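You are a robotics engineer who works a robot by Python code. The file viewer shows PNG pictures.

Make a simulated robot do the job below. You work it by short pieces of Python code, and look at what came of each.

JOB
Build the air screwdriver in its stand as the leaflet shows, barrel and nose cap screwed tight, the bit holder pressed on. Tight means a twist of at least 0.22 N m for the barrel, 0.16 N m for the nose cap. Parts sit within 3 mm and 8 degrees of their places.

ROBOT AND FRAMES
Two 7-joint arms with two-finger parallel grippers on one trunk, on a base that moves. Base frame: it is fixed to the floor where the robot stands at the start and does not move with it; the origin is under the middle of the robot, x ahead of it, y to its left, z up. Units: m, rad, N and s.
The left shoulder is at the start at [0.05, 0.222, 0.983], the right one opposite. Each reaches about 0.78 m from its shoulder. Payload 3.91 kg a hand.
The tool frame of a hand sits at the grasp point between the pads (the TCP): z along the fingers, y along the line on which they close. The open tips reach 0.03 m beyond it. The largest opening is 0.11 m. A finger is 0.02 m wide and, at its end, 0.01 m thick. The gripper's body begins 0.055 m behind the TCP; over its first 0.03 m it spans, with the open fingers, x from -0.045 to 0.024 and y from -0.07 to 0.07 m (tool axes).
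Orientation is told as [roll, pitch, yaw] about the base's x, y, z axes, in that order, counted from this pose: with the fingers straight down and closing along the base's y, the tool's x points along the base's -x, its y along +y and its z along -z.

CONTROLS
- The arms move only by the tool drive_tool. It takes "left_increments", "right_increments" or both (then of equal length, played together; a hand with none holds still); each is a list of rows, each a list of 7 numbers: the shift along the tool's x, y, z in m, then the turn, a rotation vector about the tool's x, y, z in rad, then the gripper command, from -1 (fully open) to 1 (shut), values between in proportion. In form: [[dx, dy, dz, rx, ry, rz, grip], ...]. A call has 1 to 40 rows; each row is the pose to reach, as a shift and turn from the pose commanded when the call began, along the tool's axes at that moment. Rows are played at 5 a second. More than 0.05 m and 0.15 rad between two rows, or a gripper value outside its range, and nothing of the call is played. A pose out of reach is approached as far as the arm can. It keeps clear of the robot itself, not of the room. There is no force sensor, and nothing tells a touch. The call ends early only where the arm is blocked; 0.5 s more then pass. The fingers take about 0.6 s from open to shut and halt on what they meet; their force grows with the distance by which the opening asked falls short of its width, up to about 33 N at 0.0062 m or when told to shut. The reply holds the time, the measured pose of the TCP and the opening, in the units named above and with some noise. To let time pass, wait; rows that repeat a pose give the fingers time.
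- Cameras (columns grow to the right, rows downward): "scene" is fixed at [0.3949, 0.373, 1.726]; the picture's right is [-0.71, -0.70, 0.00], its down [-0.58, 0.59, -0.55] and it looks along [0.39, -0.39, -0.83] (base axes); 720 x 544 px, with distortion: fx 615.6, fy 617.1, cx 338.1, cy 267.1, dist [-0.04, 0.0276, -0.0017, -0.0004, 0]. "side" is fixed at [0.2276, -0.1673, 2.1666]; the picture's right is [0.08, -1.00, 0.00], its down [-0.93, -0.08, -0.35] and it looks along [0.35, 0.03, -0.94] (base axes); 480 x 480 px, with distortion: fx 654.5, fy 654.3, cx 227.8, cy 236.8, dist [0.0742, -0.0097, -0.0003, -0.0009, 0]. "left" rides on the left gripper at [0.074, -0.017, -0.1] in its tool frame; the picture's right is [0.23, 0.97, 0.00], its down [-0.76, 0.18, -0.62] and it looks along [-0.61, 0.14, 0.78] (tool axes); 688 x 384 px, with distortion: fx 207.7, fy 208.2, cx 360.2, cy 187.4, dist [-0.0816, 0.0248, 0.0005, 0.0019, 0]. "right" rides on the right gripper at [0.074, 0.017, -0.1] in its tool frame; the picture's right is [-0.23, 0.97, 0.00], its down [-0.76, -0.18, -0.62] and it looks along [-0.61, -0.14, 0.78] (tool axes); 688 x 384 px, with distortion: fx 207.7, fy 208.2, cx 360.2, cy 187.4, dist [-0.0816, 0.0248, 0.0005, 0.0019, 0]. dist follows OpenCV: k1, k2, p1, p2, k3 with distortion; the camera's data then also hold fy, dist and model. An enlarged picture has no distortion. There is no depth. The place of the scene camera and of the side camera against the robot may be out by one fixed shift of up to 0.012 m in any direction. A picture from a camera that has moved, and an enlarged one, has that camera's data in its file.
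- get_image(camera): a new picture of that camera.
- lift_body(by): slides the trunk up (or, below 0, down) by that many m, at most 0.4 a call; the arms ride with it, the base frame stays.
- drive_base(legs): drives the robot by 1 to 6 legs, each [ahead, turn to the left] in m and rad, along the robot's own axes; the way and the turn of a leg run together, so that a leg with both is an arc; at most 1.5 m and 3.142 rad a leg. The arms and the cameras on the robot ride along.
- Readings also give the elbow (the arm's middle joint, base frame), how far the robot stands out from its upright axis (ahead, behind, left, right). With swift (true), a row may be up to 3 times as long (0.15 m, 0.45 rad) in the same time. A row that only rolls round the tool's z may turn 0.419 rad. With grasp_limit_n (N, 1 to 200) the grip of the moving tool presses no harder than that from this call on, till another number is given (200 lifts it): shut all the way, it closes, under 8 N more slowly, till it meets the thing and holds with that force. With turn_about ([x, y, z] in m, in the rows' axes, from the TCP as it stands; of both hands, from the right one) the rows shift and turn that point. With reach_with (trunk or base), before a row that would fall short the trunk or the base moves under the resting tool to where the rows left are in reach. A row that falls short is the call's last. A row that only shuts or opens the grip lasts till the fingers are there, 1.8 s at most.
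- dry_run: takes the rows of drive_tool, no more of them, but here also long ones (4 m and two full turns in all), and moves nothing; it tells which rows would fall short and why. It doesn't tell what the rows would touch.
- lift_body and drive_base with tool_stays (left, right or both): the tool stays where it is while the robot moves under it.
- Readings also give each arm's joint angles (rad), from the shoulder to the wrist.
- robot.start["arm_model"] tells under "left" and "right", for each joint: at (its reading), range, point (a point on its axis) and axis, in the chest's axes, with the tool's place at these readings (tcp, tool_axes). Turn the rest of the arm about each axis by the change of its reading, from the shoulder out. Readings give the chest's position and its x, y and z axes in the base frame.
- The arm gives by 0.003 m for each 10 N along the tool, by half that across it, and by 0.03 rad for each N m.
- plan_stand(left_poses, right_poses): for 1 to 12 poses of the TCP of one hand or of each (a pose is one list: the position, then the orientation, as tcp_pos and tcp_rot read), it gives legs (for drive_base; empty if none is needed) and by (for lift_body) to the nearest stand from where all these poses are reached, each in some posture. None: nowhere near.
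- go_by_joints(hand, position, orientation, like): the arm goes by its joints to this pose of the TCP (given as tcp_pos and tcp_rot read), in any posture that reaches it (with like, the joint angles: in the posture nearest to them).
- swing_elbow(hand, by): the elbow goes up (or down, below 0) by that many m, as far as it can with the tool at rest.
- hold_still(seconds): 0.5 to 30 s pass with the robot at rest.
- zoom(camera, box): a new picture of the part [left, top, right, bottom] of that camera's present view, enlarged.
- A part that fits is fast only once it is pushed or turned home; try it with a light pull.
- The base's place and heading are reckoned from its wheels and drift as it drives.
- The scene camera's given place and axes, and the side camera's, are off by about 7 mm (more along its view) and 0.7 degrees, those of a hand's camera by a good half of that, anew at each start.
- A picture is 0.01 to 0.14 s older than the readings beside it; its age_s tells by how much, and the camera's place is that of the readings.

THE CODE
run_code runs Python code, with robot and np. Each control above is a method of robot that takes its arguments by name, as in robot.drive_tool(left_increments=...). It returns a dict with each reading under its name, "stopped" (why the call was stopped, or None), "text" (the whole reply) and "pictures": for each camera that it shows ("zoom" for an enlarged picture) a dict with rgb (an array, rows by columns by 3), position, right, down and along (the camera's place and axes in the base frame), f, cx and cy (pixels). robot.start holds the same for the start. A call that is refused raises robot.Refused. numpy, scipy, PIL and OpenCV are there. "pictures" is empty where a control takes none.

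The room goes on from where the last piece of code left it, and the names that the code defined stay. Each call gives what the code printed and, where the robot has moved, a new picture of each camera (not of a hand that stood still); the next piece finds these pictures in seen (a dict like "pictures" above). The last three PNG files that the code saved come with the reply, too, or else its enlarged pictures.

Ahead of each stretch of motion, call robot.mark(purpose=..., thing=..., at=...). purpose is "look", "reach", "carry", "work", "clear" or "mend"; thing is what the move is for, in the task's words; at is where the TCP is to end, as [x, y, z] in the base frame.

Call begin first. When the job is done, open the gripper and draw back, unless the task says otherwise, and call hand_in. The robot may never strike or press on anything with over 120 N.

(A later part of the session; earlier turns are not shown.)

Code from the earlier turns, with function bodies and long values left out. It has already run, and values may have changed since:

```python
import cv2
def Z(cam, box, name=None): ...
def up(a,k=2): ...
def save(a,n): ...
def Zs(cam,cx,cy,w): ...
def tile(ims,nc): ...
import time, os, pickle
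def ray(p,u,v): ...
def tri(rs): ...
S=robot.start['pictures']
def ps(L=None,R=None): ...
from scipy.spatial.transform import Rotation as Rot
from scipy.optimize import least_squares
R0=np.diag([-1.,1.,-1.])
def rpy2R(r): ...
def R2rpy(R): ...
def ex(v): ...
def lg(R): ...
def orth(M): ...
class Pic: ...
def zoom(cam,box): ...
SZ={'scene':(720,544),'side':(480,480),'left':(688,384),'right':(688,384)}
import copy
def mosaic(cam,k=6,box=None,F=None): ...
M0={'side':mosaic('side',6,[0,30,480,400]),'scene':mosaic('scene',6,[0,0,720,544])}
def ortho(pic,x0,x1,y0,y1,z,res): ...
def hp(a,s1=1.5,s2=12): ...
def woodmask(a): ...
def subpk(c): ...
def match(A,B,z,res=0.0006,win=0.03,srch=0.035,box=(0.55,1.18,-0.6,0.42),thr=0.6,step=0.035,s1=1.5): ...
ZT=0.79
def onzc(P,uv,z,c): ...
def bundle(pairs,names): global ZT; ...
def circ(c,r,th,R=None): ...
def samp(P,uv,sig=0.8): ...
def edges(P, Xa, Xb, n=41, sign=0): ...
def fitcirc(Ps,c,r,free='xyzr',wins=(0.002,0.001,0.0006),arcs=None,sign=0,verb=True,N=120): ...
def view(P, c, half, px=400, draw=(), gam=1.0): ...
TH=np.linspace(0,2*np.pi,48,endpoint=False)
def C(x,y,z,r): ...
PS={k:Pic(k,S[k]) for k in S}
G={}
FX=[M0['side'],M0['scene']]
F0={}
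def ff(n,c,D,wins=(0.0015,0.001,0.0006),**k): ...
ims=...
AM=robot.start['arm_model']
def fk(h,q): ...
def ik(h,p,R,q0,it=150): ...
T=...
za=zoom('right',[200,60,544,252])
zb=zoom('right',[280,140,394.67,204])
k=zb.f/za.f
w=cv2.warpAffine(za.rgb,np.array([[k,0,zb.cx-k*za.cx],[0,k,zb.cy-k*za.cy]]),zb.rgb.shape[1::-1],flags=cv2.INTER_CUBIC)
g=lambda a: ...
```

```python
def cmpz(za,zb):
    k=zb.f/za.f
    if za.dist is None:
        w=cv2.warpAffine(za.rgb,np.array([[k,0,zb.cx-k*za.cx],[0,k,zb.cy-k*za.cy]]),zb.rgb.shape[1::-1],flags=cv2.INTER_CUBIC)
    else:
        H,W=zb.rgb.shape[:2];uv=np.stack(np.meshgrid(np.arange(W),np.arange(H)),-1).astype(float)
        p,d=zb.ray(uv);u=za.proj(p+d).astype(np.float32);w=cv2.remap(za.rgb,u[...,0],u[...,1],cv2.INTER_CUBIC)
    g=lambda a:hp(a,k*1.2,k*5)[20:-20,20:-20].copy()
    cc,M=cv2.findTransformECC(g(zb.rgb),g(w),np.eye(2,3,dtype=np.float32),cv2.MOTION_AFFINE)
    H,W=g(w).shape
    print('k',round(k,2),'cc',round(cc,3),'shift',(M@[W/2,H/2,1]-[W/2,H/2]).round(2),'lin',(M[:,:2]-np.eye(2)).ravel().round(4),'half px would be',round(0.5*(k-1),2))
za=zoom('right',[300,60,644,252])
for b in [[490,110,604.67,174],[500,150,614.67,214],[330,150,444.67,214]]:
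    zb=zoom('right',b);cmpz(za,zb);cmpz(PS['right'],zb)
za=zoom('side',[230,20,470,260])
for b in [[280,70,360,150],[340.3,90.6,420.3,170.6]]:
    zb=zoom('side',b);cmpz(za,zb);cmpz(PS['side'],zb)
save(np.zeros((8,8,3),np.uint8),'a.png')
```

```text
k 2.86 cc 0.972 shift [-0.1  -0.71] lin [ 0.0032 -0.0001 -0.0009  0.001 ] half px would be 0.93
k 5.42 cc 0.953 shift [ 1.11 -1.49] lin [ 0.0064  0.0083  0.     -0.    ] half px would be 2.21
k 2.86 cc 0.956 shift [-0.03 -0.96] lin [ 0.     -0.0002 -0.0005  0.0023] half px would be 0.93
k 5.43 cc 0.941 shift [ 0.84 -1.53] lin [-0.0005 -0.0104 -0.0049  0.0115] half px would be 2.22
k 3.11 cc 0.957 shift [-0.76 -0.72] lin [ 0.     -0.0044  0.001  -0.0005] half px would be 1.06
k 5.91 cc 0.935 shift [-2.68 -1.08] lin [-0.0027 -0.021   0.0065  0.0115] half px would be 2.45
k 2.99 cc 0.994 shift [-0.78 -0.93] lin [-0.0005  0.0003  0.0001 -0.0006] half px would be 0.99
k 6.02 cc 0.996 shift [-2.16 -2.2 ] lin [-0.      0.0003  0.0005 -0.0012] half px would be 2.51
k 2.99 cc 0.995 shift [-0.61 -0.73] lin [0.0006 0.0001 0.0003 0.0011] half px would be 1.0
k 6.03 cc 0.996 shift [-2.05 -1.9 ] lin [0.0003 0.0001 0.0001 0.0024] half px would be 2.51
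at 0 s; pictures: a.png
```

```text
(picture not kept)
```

```python
_oi=Pic.__init__
def _ni(s,cam,p):
    _oi(s,cam,p); s.cx-=0.5; s.cy-=0.5
Pic.__init__=_ni
robot.mark(purpose='reach',thing='rear housing of the air screwdriver',at=[0.82,-0.235,1.12])
r=robot.drive_base(legs=[[0.36,-0.1]]); print(r['text'])
if not r['stopped']:
    r=robot.lift_body(by=0.1); print(r['text'])
RD=r
```

```text
time: 2.5
left_tcp_pos: [0.7409, 0.1306, 1.0918]
left_tcp_rot: [0.001, 0.0, -0.102]
left_grip_width: 0.11
left_joint angles: [2.34, 0.723, -1.569, 1.637, 2.225, -2.011, 1.068]
left_elbow: [0.6275, 0.362, 1.1487]
right_tcp_pos: [0.8279, -0.2378, 1.0249]
right_tcp_rot: [-0.001, 0.0, -0.103]
right_grip_width: 0.1098
right_joint angles: [1.96, 0.52, -1.396, 1.29, -1.325, 2.011, -2.286]
right_elbow: [0.6308, -0.3999, 1.0872]
trunk travel left (down, up): [-0.225, 0.257]
robot x, y, heading: [0.3676, -0.0227, -0.103]
stands out: [0.529, 0.293, 0.466, 0.421]
chest position: [0.3676, -0.0197, 0.9828]
chest axes: [[0.9947, -0.1028, -0.0002], [0.1028, 0.9947, 0.0], [0.0002, 0.0, 1.0]]
time: 4.3
left_tcp_pos: [0.7437, 0.1303, 1.1912]
left_tcp_rot: [0.001, 0.0, -0.102]
left_grip_width: 0.11
left_joint angles: [2.337, 0.724, -1.569, 1.641, 2.224, -2.007, 1.07]
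left_elbow: [0.6266, 0.3588, 1.248]
right_tcp_pos: [0.8299, -0.2382, 1.1258]
right_tcp_rot: [-0.001, 0.0, -0.105]
right_grip_width: 0.1098
right_joint angles: [1.955, 0.524, -1.391, 1.293, -1.328, 2.011, -2.285]
right_elbow: [0.6271, -0.4025, 1.1891]
trunk travel left (down, up): [-0.325, 0.157]
robot x, y, heading: [0.3668, -0.0158, -0.103]
stands out: [0.529, 0.293, 0.466, 0.422]
chest position: [0.3676, -0.0197, 1.0839]
chest axes: [[0.9947, -0.1028, -0.0002], [0.1028, 0.9947, 0.0], [0.0002, 0.0, 1.0]]
at 4 s; pictures: scene, right, left, side
```

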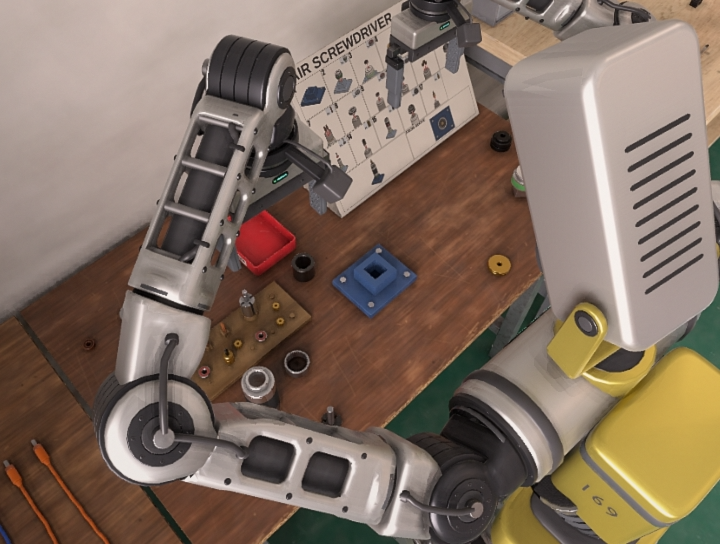

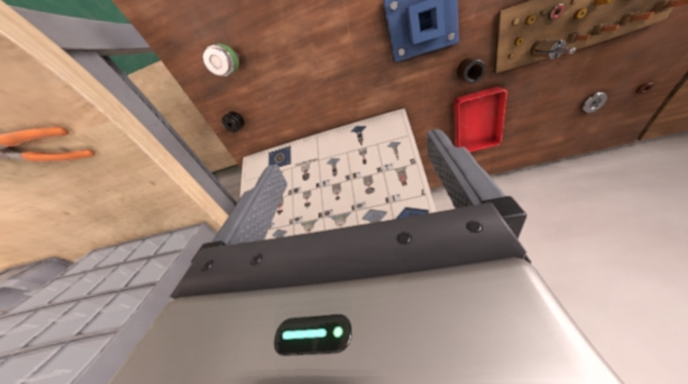

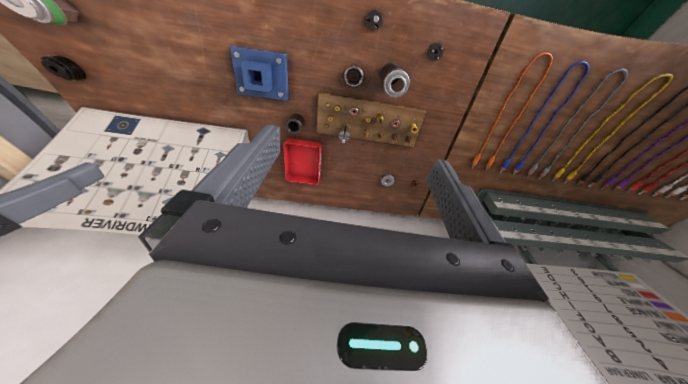

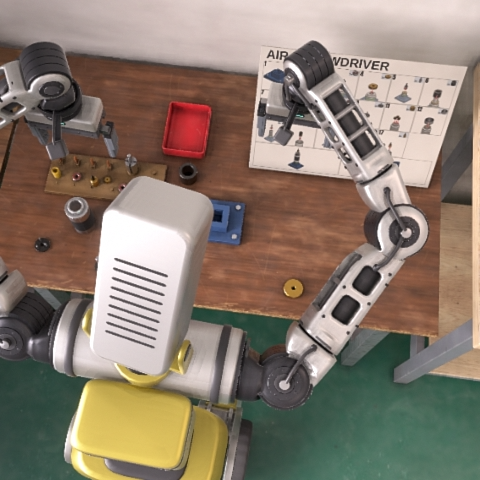

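```python
RES=0.0005; MB=(0.56,1.19,-0.60,0.41)
def mkmap():
    global MAP,MOK,MX
    a,MX=ortho(M0['side'],*MB,ZT,RES); b,_=ortho(M0['scene'],*MB,ZT,RES)
    ha,hb=hp(a,1.3,9),hp(b,1.3,9)
    B=lambda x:cv2.GaussianBlur(x,(0,0),8)
    ncc=B(ha*hb)/np.sqrt(B(ha*ha)*B(hb*hb)+1e-12)
    ok=woodmask(a)&woodmask(b)&(ncc>0.6)
    ok=cv2.morphologyEx(ok.astype(np.uint8),cv2.MORPH_CLOSE,np.ones((9,9)))
    ok=cv2.erode(ok,np.ones((21,21)))
    MOK=ok.astype(bool); MAP=((ha+hb)/2*MOK).astype(np.float32)
mkmap()
def matchmap(P,srch,thr=0.7):
    p,R=P.pose(); uv=P.proj(MX).astype(np.float32); dep=(MX-p)@R[:,2]
    H,W=P.rgb.shape[:2]
    a=cv2.remap(P.rgb,uv[...,0],uv[...,1],cv2.INTER_LINEAR)
    ok=woodmask(a)&(dep>0.02)&(uv[...,0]>2)&(uv[...,0]<W-3)&(uv[...,1]>2)&(uv[...,1]<H-3)
    ok=cv2.morphologyEx(ok.astype(np.uint8),cv2.MORPH_CLOSE,np.ones((5,5))); ok=cv2.erode(ok,np.ones((17,17))).astype(bool)
    ha=hp(a,1.3,9)*ok; s=int(srch/RES); mp=np.pad(MAP,s); out=[]
    h=p[2]-ZT; w=int(np.clip(0.06*h,0.011,0.02)/RES)
    for i in range(w,a.shape[0]-w,int(1.3*w)):
        for j in range(w,a.shape[1]-w,int(1.3*w)):
            if np.linalg.norm(MX[i,j,:2]-p[:2])>2.2*h+0.03: continue
            if (ok[i-w:i+w+1,j-w:j+w+1]&MOK[i-w:i+w+1,j-w:j+w+1]).mean()<0.85: continue
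            q=subpk(cv2.matchTemplate(mp[i-w:i+w+1+2*s,j-w:j+w+1+2*s],ha[i-w:i+w+1,j-w:j+w+1],cv2.TM_CCOEFF_NORMED))
            if q is None or q[2]<thr: continue
            out.append((uv[i,j],MX[i,j]-np.array([q[0]-s,q[1]-s,0])*RES))
    return out
def loc(P,first=0.012,verb=True):
    if P.extra is None: P.extra=np.zeros(6)
    for srch in (first,0.003,0.0015):
        m=matchmap(P,srch,0.6 if srch>0.005 else 0.7)
        if len(m)<8: print('loc failed',len(m)); return None
        uv=np.array([q[0] for q in m],float);X=np.array([q[1] for q in m])
        def res(e):
            P.extra=e; d=(P.onz(uv,ZT)-X)[:,:2]*1000
            return (d/np.maximum(1,(np.linalg.norm(X-P.p0,axis=1)/0.3)**1.5)[:,None]).ravel()
        o=least_squares(res,P.extra,loss='soft_l1',f_scale=0.3,x_scale=0.001)
        o=least_squares(res,o.x,loss='cauchy',f_scale=0.2,x_scale=0.001);P.extra=o.x
    P.m=(uv,X); sd=np.sqrt(np.diag(np.linalg.inv(o.jac.T@o.jac)))*np.median(abs(o.fun))*1.5
    if verb: print('loc',P.cam,len(m),'mad',np.median(abs(o.fun)).round(3),'extra',(P.extra*1000).round(2),'sd',(sd*1000).round(2))
    return P
LOOKS=[]
def tcp(h,r=None):
    r=r or RD; return np.array(r[h+'_tcp_pos']),rpy2R(r[h+'_tcp_rot'])
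def look(h,first=0.012,box=(60,0,660,235),keep=True):
    P=mosaic(h,3,list(box)); P.tcp=tcp(h); P.q=np.array(RD[h+'_joint angles']); P.w=RD[h+'_grip_width']
    P.ok=loc(P,first) is not None
    if keep and P.ok: LOOKS.append(P)
    return P
t=time.time()
PL=look('left',0.03);PR=look('right',0.03);print(time.time()-t)
for P in (PL,PR):
    p,R=P.tcp; print((P.p0-p)@R, lg(R.T@P.Rn))
for h in ('left','right'):
    p,R=tcp(h,robot.start); print((PS[h].p0-p)@R, lg(R.T@PS[h].Rn))
save(np.vstack([cv2.resize((MAP*600+128).clip(0,255).astype(np.uint8),None,fx=0.5,fy=0.5)]),'a.png')
save(PL.rgb[:, 300:1900],'b.png')
```

```text
loc left 250 mad 0.014 extra [ 3.78 -4.59 -3.38 -0.78  2.44 -3.46] sd [0.02 0.03 0.01 0.05 0.04 0.02]
loc right 180 mad 0.016 extra [ 1.7  -6.25 -5.   -2.32 -0.65 -1.02] sd [0.02 0.05 0.03 0.12 0.03 0.02]
17.99544596672058
[ 0.0733 -0.0166 -0.0984] [-0.565  -0.4496  1.2882]
[ 0.0732  0.0157 -0.0992] [-0.4774 -0.5991  1.723 ]
[ 0.0726 -0.0161 -0.0994] [-0.5691 -0.4492  1.2861]
[ 0.074   0.0189 -0.1015] [-0.4773 -0.603   1.7237]
at 4 s; pictures: a.png, b.png
```

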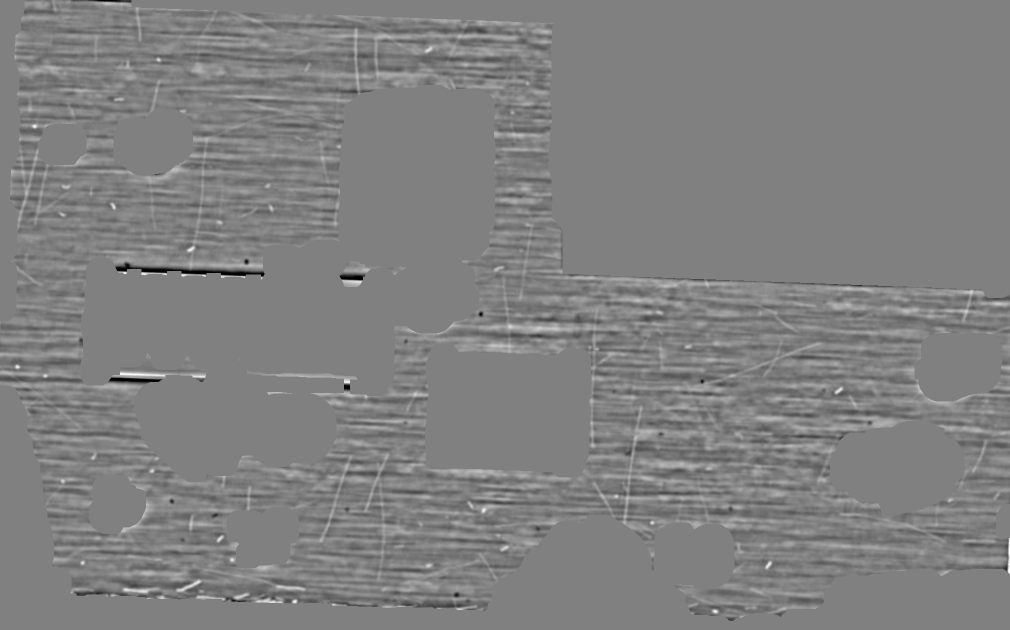

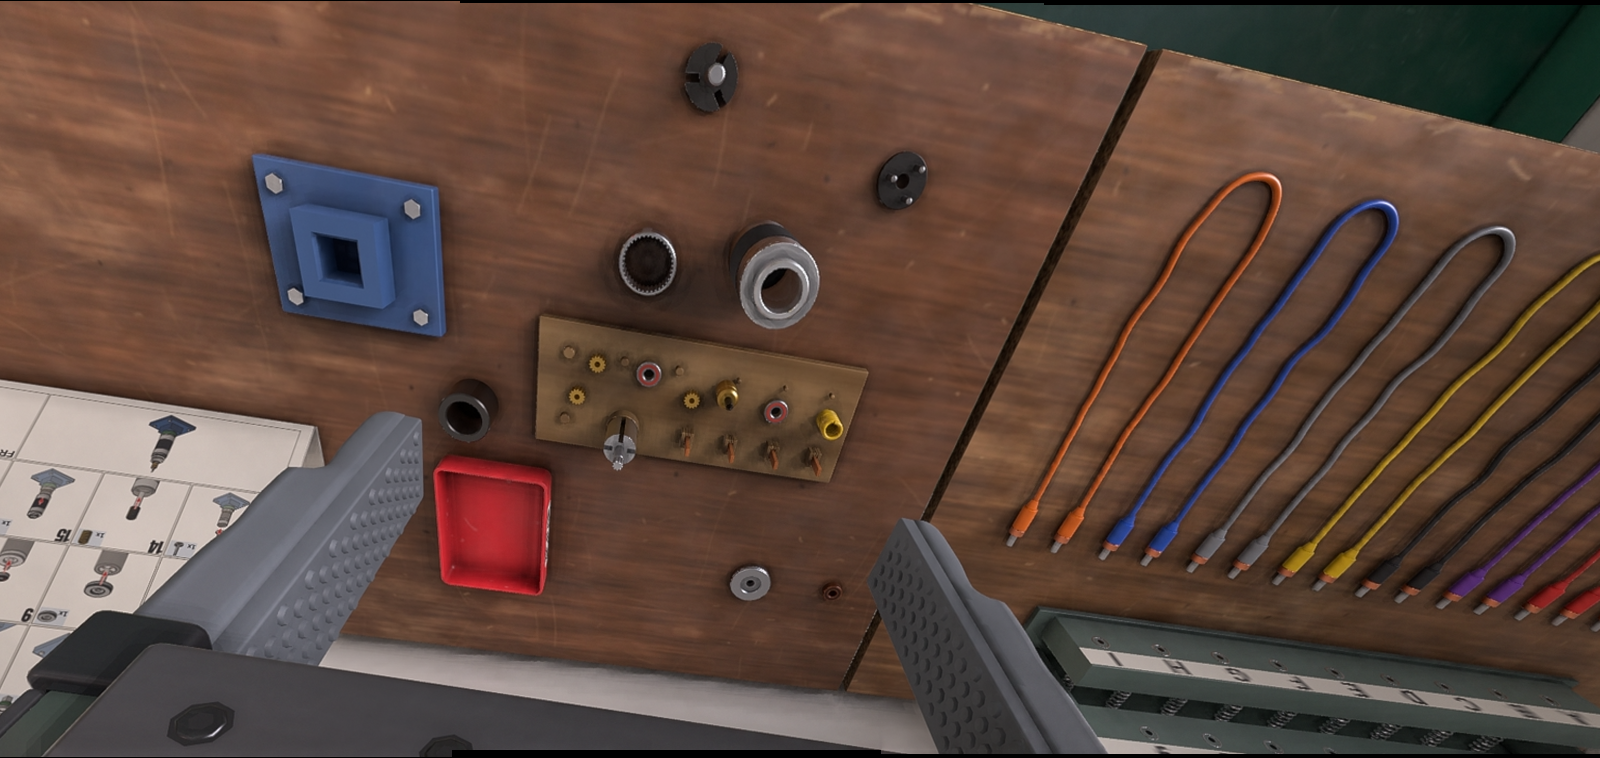

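```python
def fkW(h,r=None):
    r=r or RD; p,R,_,_=fk(h,r[h+'_joint angles']); Rc=orth(np.array(r['chest axes']).T)
    return np.array(r['chest position'])+Rc@p,Rc@R
for r,PP in ((robot.start,PS),(RD,{'left':PL,'right':PR})):
    for h in ('left','right'):
        p,R=fkW(h,r);P=PP[h]; print(h,((P.p0-p)@R*1000).round(2), lg(R.T@P.Rn))
MOUNT={'left':(np.array([0.074,-0.017,-0.1]),None),'right':(np.array([0.074,0.017,-0.1]),None)}
def nomR(s):
    al=np.array([-0.074,-0.017*s,0.095]);al=np.array([-0.6068,-0.1427*s,0.7820]);al/=np.linalg.norm(al)
    rt=np.cross([0,0,-1.],al)*-1; rt=rt/np.linalg.norm(rt)*np.sign(rt[1]); return np.column_stack([rt,np.cross(al,rt),al])
MOUNT={'left':(np.array([0.074,-0.017,-0.1]),nomR(-1)),'right':(np.array([0.074,0.017,-0.1]),nomR(1))}
print(lg(MOUNT['left'][1]),lg(MOUNT['right'][1]))
def toolpic(P,c=None):
    Q=copy.copy(P);Q.p0,Q.Rn=MOUNT[P.cam];Q.extra=None;return Q
FT={}
ims=[]
for h,bs in (('left',[(250,160),(452,190)]),('right',[(255,200),(450,165)])):
    for s,(u,v) in zip((-1,1),bs):
        z=zoom(h,[u-70,v-42,u+70,v+36]);FT[h,s]=Q=toolpic(z)
        y=0.055*s
        ims.append(view(Q,[0,y,0.018],0.025,600,[[[-.01,y,0],[-.01,y,.03],[.01,y,.03],[.01,y,0]],[[.01,y,.03],[.01,y+.01*s,.03],[.01,y+.01*s,0.01]]],0.8))
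save(tile(ims,2),'a.png')
```

```text
left [  72.82  -16.33 -100.75] [-0.5668 -0.4494  1.2881]
right [  74.01   18.6  -102.36] [-0.4798 -0.6045  1.7242]
left [ 72.11 -16.74 -99.07] [-0.5662 -0.4489  1.2899]
right [  71.93   17.93 -100.56] [-0.4776 -0.6017  1.7221]
[-0.5678 -0.4497  1.2857] [-0.478  -0.6035  1.7252]
at 4 s; pictures: a.png
```

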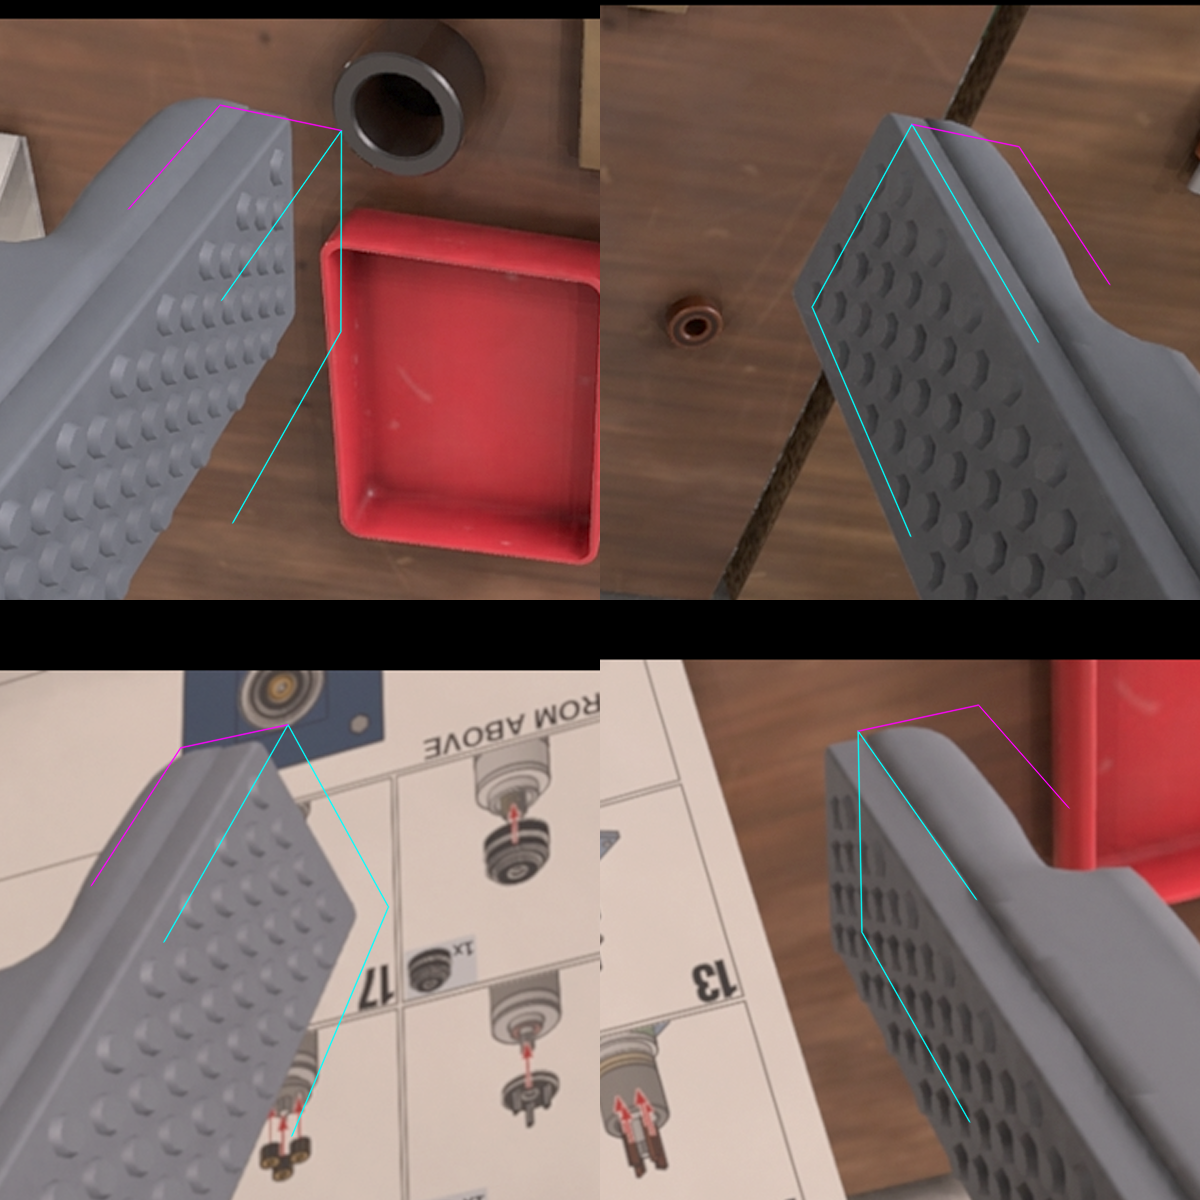

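```python
def unview(P,c,half,px,q):
    p,R=P.pose(); u=P.proj(c); s=np.linalg.norm(P.proj(np.asarray(c)+R[:,0]*half)-u); k=px/(2*s)
    return (np.asarray(q,float)-px/2)/k+u
clk={('left',-1):[(290,118),(295,318)],('left',1):[(293,113),(193,292)],('right',-1):[(259,142),(357,314)],('right',1):[(226,145),(233,348)]}
FC={k:unview(FT[k],[0,0.055*k[1],0.018],0.025,600,v) for k,v in clk.items()}
TC={}
for h,P in (('left',PL),('right',PR)):
    pw,Rw=P.pose(); Rt=fkW(h)[1]
    def res(c):
        r=[(FT[h,s].proj([[0.0098,0.0549*s,0.0298],[-0.0098,0.0549*s,0.0298]],c)-FC[h,s]).ravel()/1.0 for s in(-1,1)]
        Rc=MOUNT[h][1]@ex(c[3:]); e=lg(Rw@Rc.T@Rt.T)
        return np.concatenate(r+[e[:2]/0.001,c[:3]/0.004,c[3:]/0.007])
    o=least_squares(res,np.zeros(6),x_scale=0.001); c=o.x; print(h,(c*1000).round(2),o.fun.round(1))
    TC[h]=(MOUNT[h][0]+MOUNT[h][1]@c[:3],MOUNT[h][1]@ex(c[3:])); print(TC[h][0])
def toolW(P):
    pw,Rw=P.pose(); t,Rc=TC[P.cam]; R=Rw@Rc.T; return pw-R@t,R
for P in (PL,PR):
    p,R=toolW(P); pf,Rf=fkW(P.cam); print(P.cam,p,R2rpy(R),'W-fk',((p-pf)*1000).round(2),(lg(R@Rf.T)*1000).round(1))
def orthov(P,c,half,px=450,draw=(),gam=0.7):
    res=2*half/px; im,_=ortho(P,c[0]-half+1e-9,c[0]+half,c[1]-half+1e-9,c[1]+half,c[2],res); im=im[:px,:px].copy()
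    im=(255*(im/255.)**gam).astype(np.uint8)
    cols=[(0,255,255),(255,0,255),(0,255,0),(255,255,0)]
    for i,L in enumerate(draw):
        L=np.asarray(L); q=np.stack([(c[1]+half-L[:,1])/res,(c[0]+half-L[:,0])/res],-1)
        if len(q)>12:
            for a in q: cv2.circle(im,tuple((a*16).round().astype(int).tolist()),8,cols[i%4],-1,cv2.LINE_AA,4)
        else: cv2.polylines(im,[(q*16).round().astype(np.int32)],False,cols[i%4],1,cv2.LINE_AA,4)
    return im
def sq(c,a,yaw,b=None):
    b=b or a
    return np.asarray(c)+np.array([[a,b,0],[-a,b,0],[-a,-b,0],[a,-b,0],[a,b,0]])/2@ex([0,0,yaw]).T
def fitrect(Ps,c,a,b,yaw,free='xyzabt',wins=(0.002,0.001,0.0006),sides=None,frac=0.8):
    x=np.array(list(c)+[a,b,yaw],float); idx=['xyzabt'.index(k) for k in free]
    for w in wins:
        E=[]
        for ip,P in enumerate(Ps):
            for k in range(4):
                if sides and k not in sides[ip]: continue
                n=ex([0,0,x[5]+k*np.pi/2])[:,0]; t=np.cross([0,0,1],n); d,l=(x[3],x[4]) if k%2==0 else (x[4],x[3])
                X=x[:3]+n*d/2+np.linspace(-frac,frac,30)[:,None]*t*l/2
                uv,g=edges(P,X-n*w,X+n*w); E.append((P,k,uv[g>0.03]))
        def res(v):
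            y=x.copy();y[idx]=v
            return np.concatenate([(P.onz(e,y[2])-y[:3])@ex([0,0,y[5]+k*np.pi/2])[:,0]-y[3+k%2]/2 for P,k,e in E])*1000
        o=least_squares(res,x[idx],loss='cauchy',f_scale=w*1000/6,x_scale=0.001); x[idx]=o.x
    print('  c',(x[:3]*1000).round(2),'ab',(x[3:5]*1000).round(2),'yaw',round(np.degrees(x[5]),2),'mad',round(np.median(abs(o.fun)),3))
    return x
A4=FX+[PL,PR]
boss=fitrect(A4,[0.7778,-0.0943,0.7965],0.056,0.056,-0.04,wins=(0.003,0.0015,0.0008))
mouth=fitrect(A4,boss[:3],0.030,0.030,boss[5],free='xyabt')
zr=zoom('right',[165,30,280,94]);zr.extra=PR.extra
x=F0['rear']
ims=[orthov(P,boss[:3],0.04,400,[sq(boss[:3],boss[3],boss[5],boss[4]),sq(mouth[:3],mouth[3],mouth[5],mouth[4])]) for P in A4]
ims+=[orthov(P,[x[0],x[1],ZT],0.04,400,[C(x[0],x[1],ZT,0.0005)]) for P in FX+[PL,zr]]
save(tile(ims,4),'a.png')
```

```text
left [ 0.62  0.54  3.62 -1.32 -4.75  8.81] [ 0.4 -1.2  0.1  0.9 -0.8 -1.3  0.4  1.8 -0.1  0.2  0.2  0.1  0.9 -0.2 -0.7  1.3]
[ 0.0715 -0.0158 -0.0975]
right [ 5.61 -1.03 -2.24  4.68  8.3   1.4 ] [-0.7 -1.4  0.7  1.7  0.4  1.9 -0.2 -2.3  0.3 -0.   1.4 -0.3 -0.6  0.7  1.2  0.2]
[ 0.0749  0.023  -0.1011]
left [0.7359 0.1304 1.1916] [-0.0009  0.0002 -0.0961] W-fk [-6.67 -0.    1.05] [-0.1  0.2  4.6]
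right [ 0.8236 -0.238   1.1258] [ 0.0011  0.0017 -0.102 ] W-fk [-4.74  2.1   1.5 ] [ 0.3 -0.   3. ]
  c [775.31 -94.84 801.62] ab [53.91 53.97] yaw -2.11 mad 0.114
  c [775.67 -94.95 801.62] ab [30.05 30.81] yaw -2.21 mad 0.142
at 4 s; pictures: a.png
```

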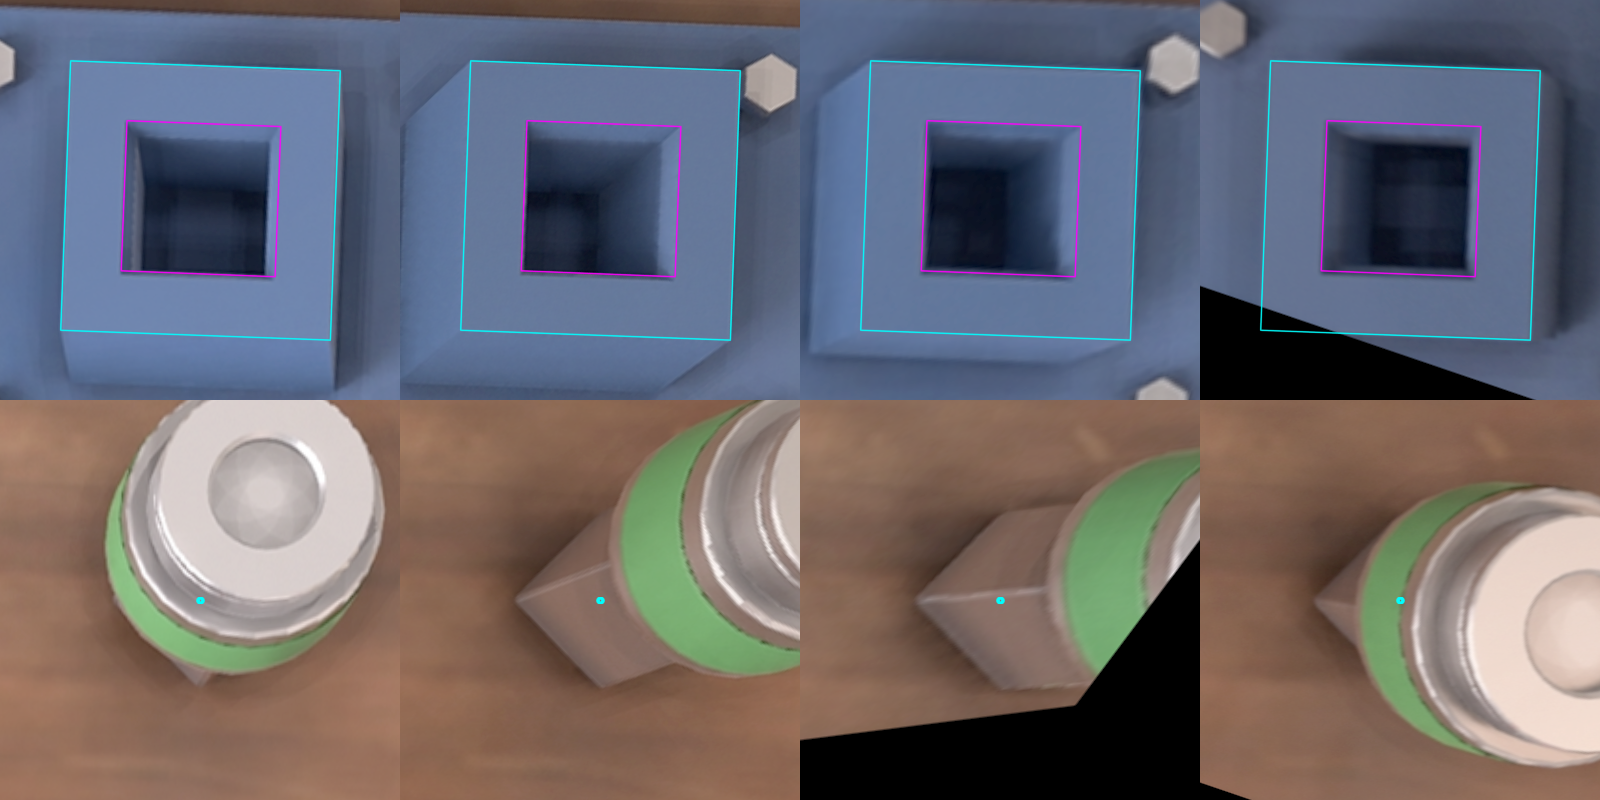

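```python
x=F0['rear']
sh=fitrect([M0['scene'],PL],[x[0],x[1],ZT],0.025,0.025,np.radians(46),free='abt',sides=[[0,1],[0,1]],wins=(0.0015,0.001),frac=0.7)
for n in ['rear','brass','cyl','front','carrier','b1','b2','g1','g2','g3','rotor','spindle','cap']:
    x=F0[n]; Ps=A4 if n not in('rear','cap','brass','carrier','spindle') else FX+([PR] if n in('rear','cap') else [PL])
    print(n,end=''); F0[n]=fitcirc(Ps,x[:3],x[3],wins=(0.001,0.0006))
ff2=lambda n,c,D,Ps=A4,**k:(print(n,end=''),F0.__setitem__(n,fitcirc(Ps,np.array(c)/1000,D/2000,**k)))
ff2('ring',[753.5,118,781],41.5,FX+[PL],wins=(0.002,0.001,0.0006))
ff2('barrel',[739,203,872],26,FX+[PL],wins=(0.002,0.001,0.0006))
def prof(c,L): return [C(c[0],c[1],ZT+z/1000,d/2000) for z,d in L]
x=F0['rear']
ims=[view(P,[x[0],x[1],ZT+0.035],0.042,520,prof(x,[(62,40.5),(52,50),(30,50),(62,22.6)])+[sq([x[0],x[1],ZT],0.025,sh[5])],0.8) for P in [M0['scene'],PL,zr]]
save(tile(ims,3),'a.png')
```

```text
c [ 708.04 -456.56  759.98] ab [24.83 25.02] yaw 44.58 mad 0.09
rear  c [ 708.   -456.51  821.53] D 22.63 mad 0.114 330
brass  c [ 631.66 -279.22  769.22] D 41.47 mad 0.151 287
cyl  c [882.33 -18.38 795.09] D 27.78 mad 0.174 455
front  c [1039.17  256.61  769.99] D 22.68 mad 0.141 418
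carrier  c [683.38 290.42 764.22] D 33.59 mad 0.163 343
b1  c [852.12 238.14 778.13] D 16.53 mad 0.12 380
b2  c [834.31 128.26 778.05] D 16.58 mad 0.15 456
g1  c [850.35 166.02 779.97] D 4.3 mad 0.124 478
g2  c [830.64  86.51 779.79] D 4.33 mad 0.133 475
g3  c [858.95  71.23 779.83] D 4.32 mad 0.107 475
rotor  c [882.74 110.82 818.75] D 26.11 mad 0.148 410
spindle  c [645.57 148.32 764.26] D 33.73 mad 0.164 346
cap  c [ 815.34 -535.25  787.4 ] D 10.69 mad 0.136 352
ring  c [754.63 119.04 778.87] D 41.63 mad 0.134 356
barrel  c [739.18 202.98 871.67] D 29.36 mad 0.248 269
at 4 s; pictures: a.png
```

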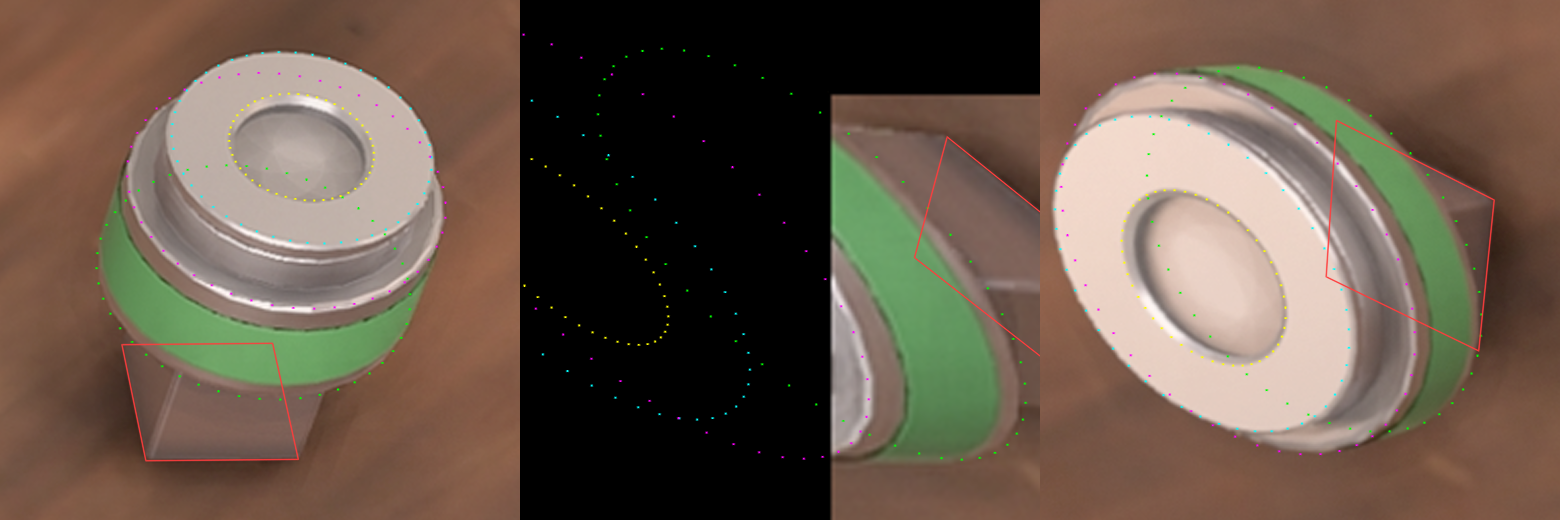

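```python
from scipy.spatial.transform import Slerp
SC=1.006
def YW(deg,pitch=0): return ex([0,0,np.radians(deg)])@ex([0,pitch,0])@R0
def toolW(P):
    pw,Rw=P.pose(); t,Rc=TC[P.cam]; R=Rw@Rc.T; return pw-R@t/SC,R
CMD={P.cam:list(toolW(P)) for P in (PL,PR)}
for h in CMD: CMD[h][1]=ex([0,0,R2rpy(CMD[h][1])[2]])@R0
GR={'left':-1.,'right':-1.}
def gw(w): return float(np.clip(1-2*w/0.11,-1,1))
def WP(p,R=None,w=None,v=0.22,b=0.03): return dict(p=np.array(p,float),R=R,w=w,v=v,b=b)
def plan(h,wps,acc=0.45,wmax=0.68):
    P=[CMD[h][0]];Rs=[CMD[h][1]];g=[GR[h]];V=[];B=[0]
    for w in wps:
        P.append(w['p']);Rs.append(Rs[-1] if w['R'] is None else w['R']);g.append(g[-1] if w['w'] is None else gw(w['w']));V.append(w['v']);B.append(w['b'])
    P=np.array(P);n=len(V);L=np.maximum(np.linalg.norm(np.diff(P,axis=0),axis=1),1e-6)
    u=np.linspace(0,n,n*200+1); X=np.stack([np.interp(u,np.arange(n+1),P[:,k]) for k in range(3)],1)
    for i in range(1,n):
        b=min(B[i],0.49*L[i-1] if i>1 else 0.95*L[0],0.49*L[i] if i<n-1 else 0.95*L[i]) if n>2 else min(B[i],0.95*L[0],0.95*L[1])
        if b<=1e-5: continue
        a0,a1=i-b/L[i-1],i+b/L[i]; A=P[i]+(P[i-1]-P[i])*b/L[i-1]; Cc=P[i]+(P[i+1]-P[i])*b/L[i]
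        k=(u>=a0)&(u<=a1); t=np.interp(u[k],[a0,i,a1],[0,.5,1])[:,None]; X[k]=(1-t)**2*A+2*t*(1-t)*P[i]+t*t*Cc
    RR=Slerp(np.arange(n+1),Rot.from_matrix(np.array(Rs)))(u); Gs=np.interp(u,np.arange(n+1),g)
    ds=np.maximum(np.linalg.norm(np.diff(X,axis=0),axis=1),1e-8); da=(RR[:-1].inv()*RR[1:]).magnitude()
    ds=np.maximum(ds,da*0.1)
    vm=np.array(V)[np.minimum((u[:-1]+1e-9).astype(int),n-1)]; vm=np.minimum(vm,wmax*ds/np.maximum(da,1e-9))
    v=np.r_[0,np.minimum(vm[:-1],vm[1:]),0]
    for i in range(1,len(v)): v[i]=min(v[i],np.sqrt(v[i-1]**2+2*acc*ds[i-1]))
    for i in range(len(v)-2,-1,-1): v[i]=min(v[i],np.sqrt(v[i+1]**2+2*acc*ds[i]))
    T=np.r_[0,np.cumsum(2*ds/(v[:-1]+v[1:]))]; N=max(1,int(np.ceil(T[-1]/0.2-0.05)))
    uu=np.interp(np.arange(1,N+1)*T[-1]/N,T,u)
    Xs=np.stack([np.interp(uu,u,X[:,k]) for k in range(3)],1); Rr=Slerp(u,RR)(np.clip(uu,0,n)).as_matrix()
    return [(Xs[i],Rr[i],float(np.interp(uu[i],u,Gs))) for i in range(N)]
def torows(h,seq):
    p0,Rc=CMD[h]; return [[float(a) for a in np.r_[Rc.T@(p-p0)*SC,lg(Rc.T@R),np.clip(g,-1,1)]] for p,R,g in seq]
HIST=[]
def play(h,seq,**kw):
    global RD
    for k in range(0,len(seq),40):
        s=seq[k:k+40]
        r=robot.drive_tool(**{h+'_increments':torows(h,s)},**kw); RD=r
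        CMD[h]=[s[-1][0].copy(),s[-1][1].copy()];GR[h]=s[-1][2]
        pf,Rf=fkW(h); HIST.append((h,CMD[h][0].copy(),CMD[h][1].copy(),pf,Rf,tcp(h),r['chest position']))
        print(h,len(s),'rows t',r['time'],'cmd',(CMD[h][0]*1000).round(1),'fk-cmd',((pf-CMD[h][0])*1000).round(1),(lg(Rf@CMD[h][1].T)*1000).round(0),'w',r[h+'_grip_width'],'q',np.round(r[h+'_joint angles'],2),'chest z',r['chest position'][2])
        extra=[l for l in r['text'].split('\n') if not l.startswith(('time','left_','right_','trunk','robot x','stands','chest'))]
        if extra: print(extra)
        if r['stopped']: print('STOPPED',r['stopped']); raise RuntimeError('stopped')
    return r
def go(h,*wps,**kw): return play(h,plan(h,wps),**kw)
def mark(purpose,thing,at): robot.mark(purpose=purpose,thing=thing,at=[round(float(a),4) for a in at])
ERR={}
def see(h,**k):
    P=look(h,**k); p,R=toolW(P); P.cmd=copy.deepcopy(CMD[h]); P.fk=fkW(h)
    ERR[h]=(p-CMD[h][0],lg(R@CMD[h][1].T))
    print('  true',(p*1000).round(2),np.degrees(R2rpy(R)).round(2),'true-cmd',(ERR[h][0]*1000).round(2),(ERR[h][1]*1000).round(1),'true-fk',((p-P.fk[0])*1000).round(2),(lg(R@P.fk[1].T)*1000).round(1))
    return P
for P in (PL,PR): P.cmd=copy.deepcopy(CMD[P.cam]);P.fk=fkW(P.cam)
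def zat(P,X,k=6):
    # sharp picture of the same camera round the point X
    W,H=SZ[P.cam];Q=copy.copy(PS[P.cam]);Q.p0,Q.Rn,Q.extra=P.p0,P.Rn,P.extra
    u,v=Q.proj(X);w,hh=W/k,H/k;u=np.clip(u,w/2,W-w/2);v=np.clip(v,hh/2,H-hh/2)
    z=zoom(P.cam,[u-w/2,v-hh/2,u+w/2,v+hh/2]);z.p0,z.Rn,z.extra=P.p0,P.Rn,P.extra;return z
x=F0['rear']; tgt=[x[0],x[1],ZT+0.062+0.015+0.03]
mark('reach','rear housing',tgt)
go('right',WP([x[0]+0.005,x[1]+0.01,0.93],YW(-43.3),0.075,b=0.06),WP(tgt))
P=see('right');z=zat(P,x[:3],4)
c=fitcirc([z],x[:3],x[3],free='xyr',wins=(0.001,0.0006))
save(view(z,x[:3],0.04,500,prof(x,[(61.5,40.5),(52,49.5),(30,49.5),(61.5,22.6)])),'a.png')
```

```text
right 11 rows t 7.1 cmd [ 708.  -456.5  867. ] fk-cmd [ 3.7 -2.6 -3.2] [1. 1. 0.] w 0.0752 q [ 1.71  1.39 -1.83  1.85 -1.58  1.45 -2.03] chest z 1.0836
["right joints allow a turn about the tool's z of: [4.887, -0.873]"]
loc right 140 mad 0.06 extra [ 0.34 -2.94 -3.8  -0.74 -0.27 -1.6 ] sd [0.05 0.08 0.03 0.3  0.2  0.14]
  true [ 708.29 -456.95  865.79] [ -0.03   0.11 -43.2 ] true-cmd [ 0.29 -0.43 -1.2 ] [1.  1.7 1.7] true-fk [-3.43  2.16  2.04] [0.5 0.2 1.5]
  c [ 707.82 -456.07  821.53] D 22.8 mad 0.232 103
at 7 s; pictures: scene, right, side, a.png
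```

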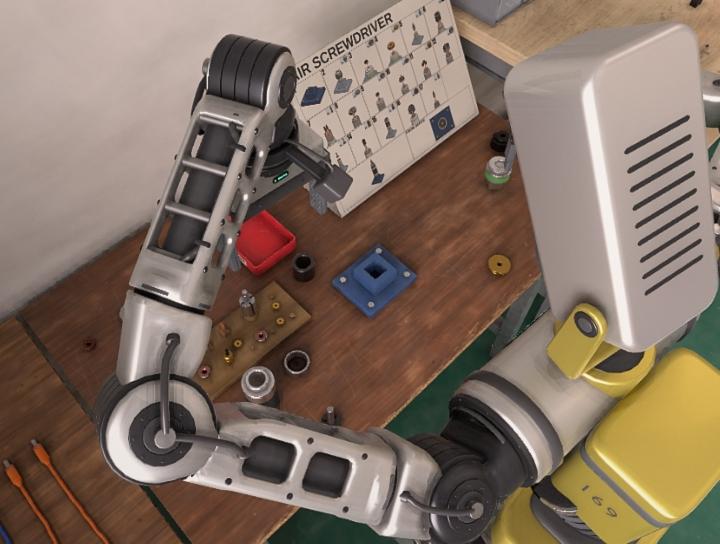

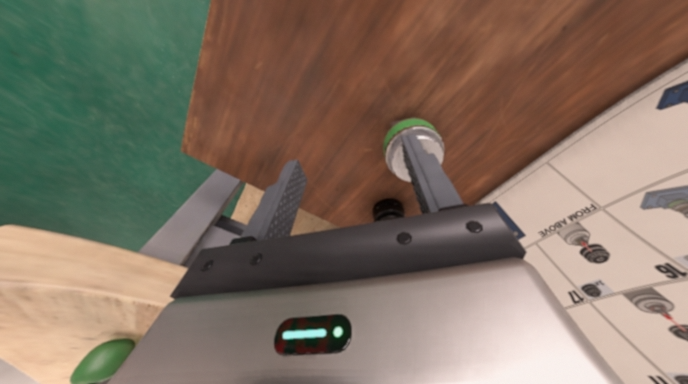

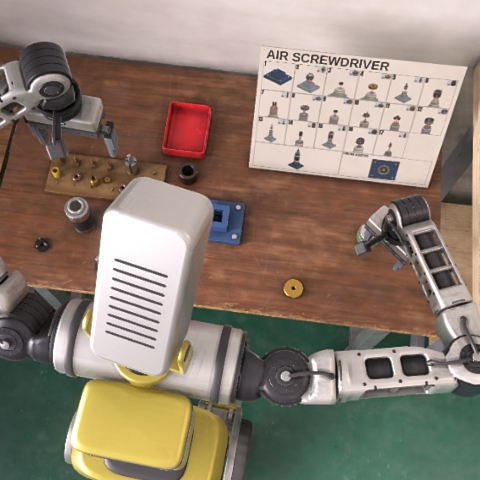

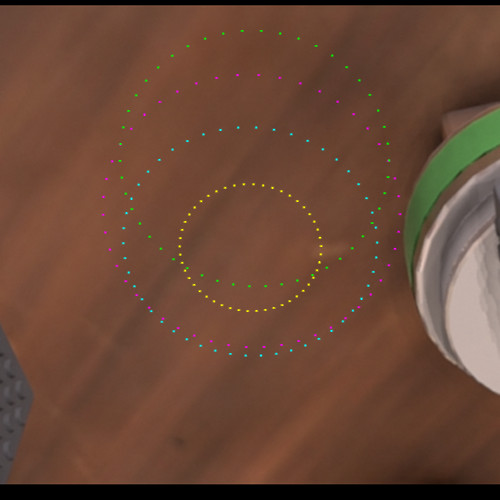

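```python
def zfix(cam,X,k=6):
    W,H=SZ[cam];u,v=PS[cam].proj(X);w,hh=W/k,H/k
    return zoom(cam,[u-w/2,v-hh/2,u+w/2,v+hh/2])
Ps={k:Pic(k,seen[k]) for k in seen}
g=Ps['scene'].onz(np.array([499.,165]),ZT+0.0615);print(g)
zs=zfix('scene',g-[0,0,0.02]); zd=zfix('side',g); zr=zat(P,g,4)
ims=[view(Q,g-[0,0,0.02],0.05,480,prof(g,[(61.5,40.5),(52,49.5),(30,49.5),(61.5,22.6)])) for Q in (zs,zd,zr)]
save(tile(ims,3),'a.png')
d=np.abs(cv2.GaussianBlur(seen['scene']['rgb'].astype(np.float32),(0,0),1)-cv2.GaussianBlur(S['scene']['rgb'].astype(np.float32),(0,0),1)).max(-1)
save((d*4).clip(0,255).astype(np.uint8),'b.png')
```

```text
[ 0.7562 -0.4315  0.8215]
at 7 s; pictures: a.png, b.png
```

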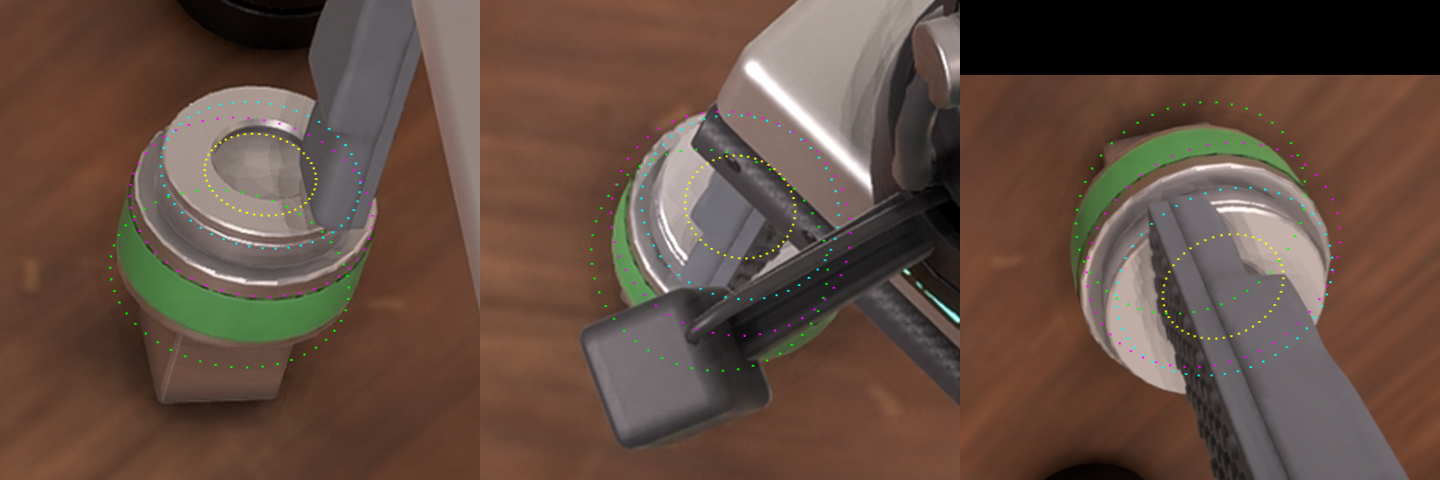

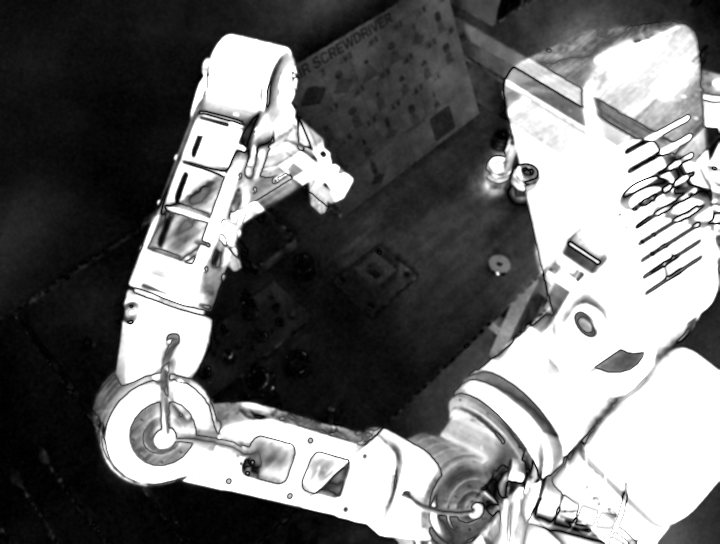

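```python
c=fitcirc([zs],[0.7585,-0.4335,ZT+0.0615],0.0113,free='xy',wins=(0.003,0.002,0.001,0.0006),arcs=(-70,160))
c2=fitcirc([zs,zr],[c[0],c[1],ZT+0.0615],0.0204,free='xyr',wins=(0.0015,0.001,0.0006),arcs=[(-70,160),(-80,30)])
sh=fitrect([zs],[c[0],c[1],ZT],0.025,0.025,np.radians(45),free='abt',sides=[[0,1]],wins=(0.0015,0.001),frac=0.7)
ims=[view(Q,c[:3]-[0,0,0.02],0.05,480,prof(c,[(61.5,40.8),(52,49.5),(30,49.5),(61.5,22.6)])+[sq([c[0],c[1],ZT],0.025,sh[5])]) for Q in (zs,zd,zr)]
save(tile(ims,3),'a.png')
```

```text
c [ 757.83 -435.73  821.48] D 22.6 mad 0.103 114
  c [ 757.57 -435.37  821.48] D 41.88 mad 0.127 222
  c [ 757.83 -435.73  759.98] ab [25.08 25.04] yaw 46.38 mad 0.081
at 7 s; pictures: a.png
```

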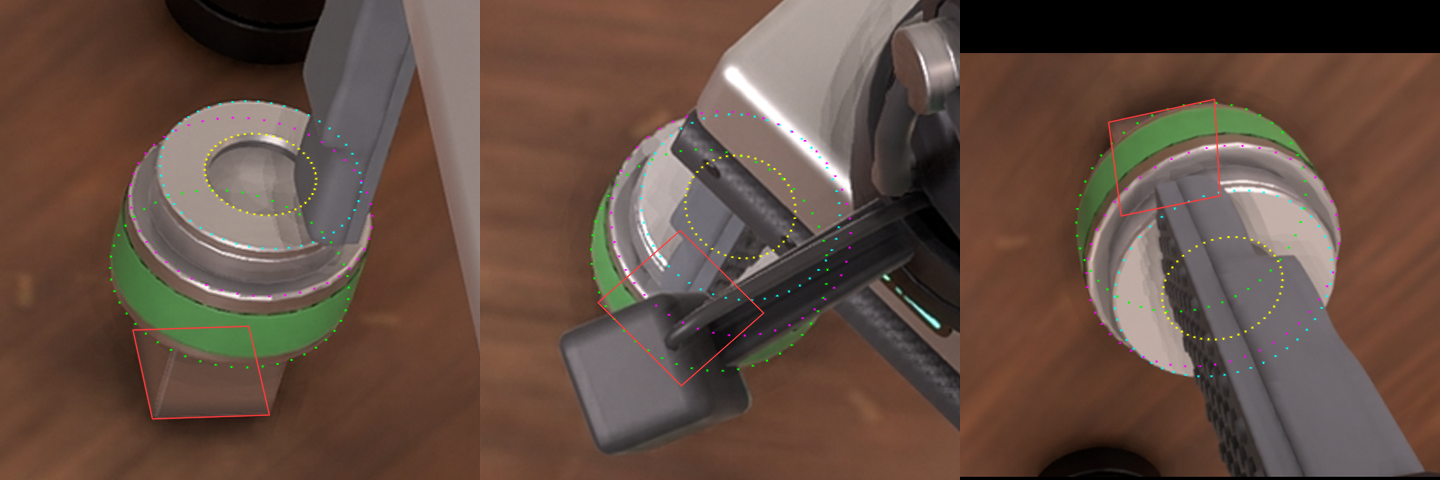

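```python
def des(h,p,R):
    # command that gives the true pose p,R, with the last measured error
    e,w=ERR[h]; return np.asarray(p)-e, ex(-w)@R
rear=np.array([0.7577,-0.4356]); p,R=des('right',[*rear,ZT+0.035+0.03],YW(-43.3))
mark('reach','rear housing',p)
go('right',WP([p[0],p[1],0.867],R,b=0.012),WP(p,v=0.12))
P=see('right');z=zat(P,[*rear,ZT+0.05],3)
c=fitcirc([z],[*rear,ZT+0.0615],0.0113,free='xyr',wins=(0.001,0.0006))
save(view(z,[*rear,ZT+0.045],0.05,600,prof(rear,[(61.5,40.8),(52,49.5),(30,49.5),(61.5,22.6)])+[sq([*rear,ZT],0.025,sh[5])]),'a.png')
```

```text
right 5 rows t 8.6 cmd [ 757.4 -435.2  826.2] fk-cmd [ 4.6 -0.5 -3.5] [1. 3. 2.] w 0.0752 q [ 1.64  1.18 -1.89  1.68 -1.57  1.31 -1.99] chest z 1.084
["right joints allow a turn about the tool's z of: [4.887, -0.873]"]
loc right 137 mad 0.073 extra [ 0.72 -2.96 -3.81  0.4  -0.7  -1.78] sd [0.05 0.08 0.03 0.45 0.2  0.14]
  true [ 758.02 -434.57  826.07] [ -0.02   0.12 -43.16] true-cmd [ 0.6   0.59 -0.11] [2.1 3.6 4.2] true-fk [-3.98  1.05  3.43] [0.9 0.3 1.9]
  c [ 758.25 -436.06  821.48] D 22.23 mad 0.111 104
at 9 s; pictures: scene, right, side, a.png
```

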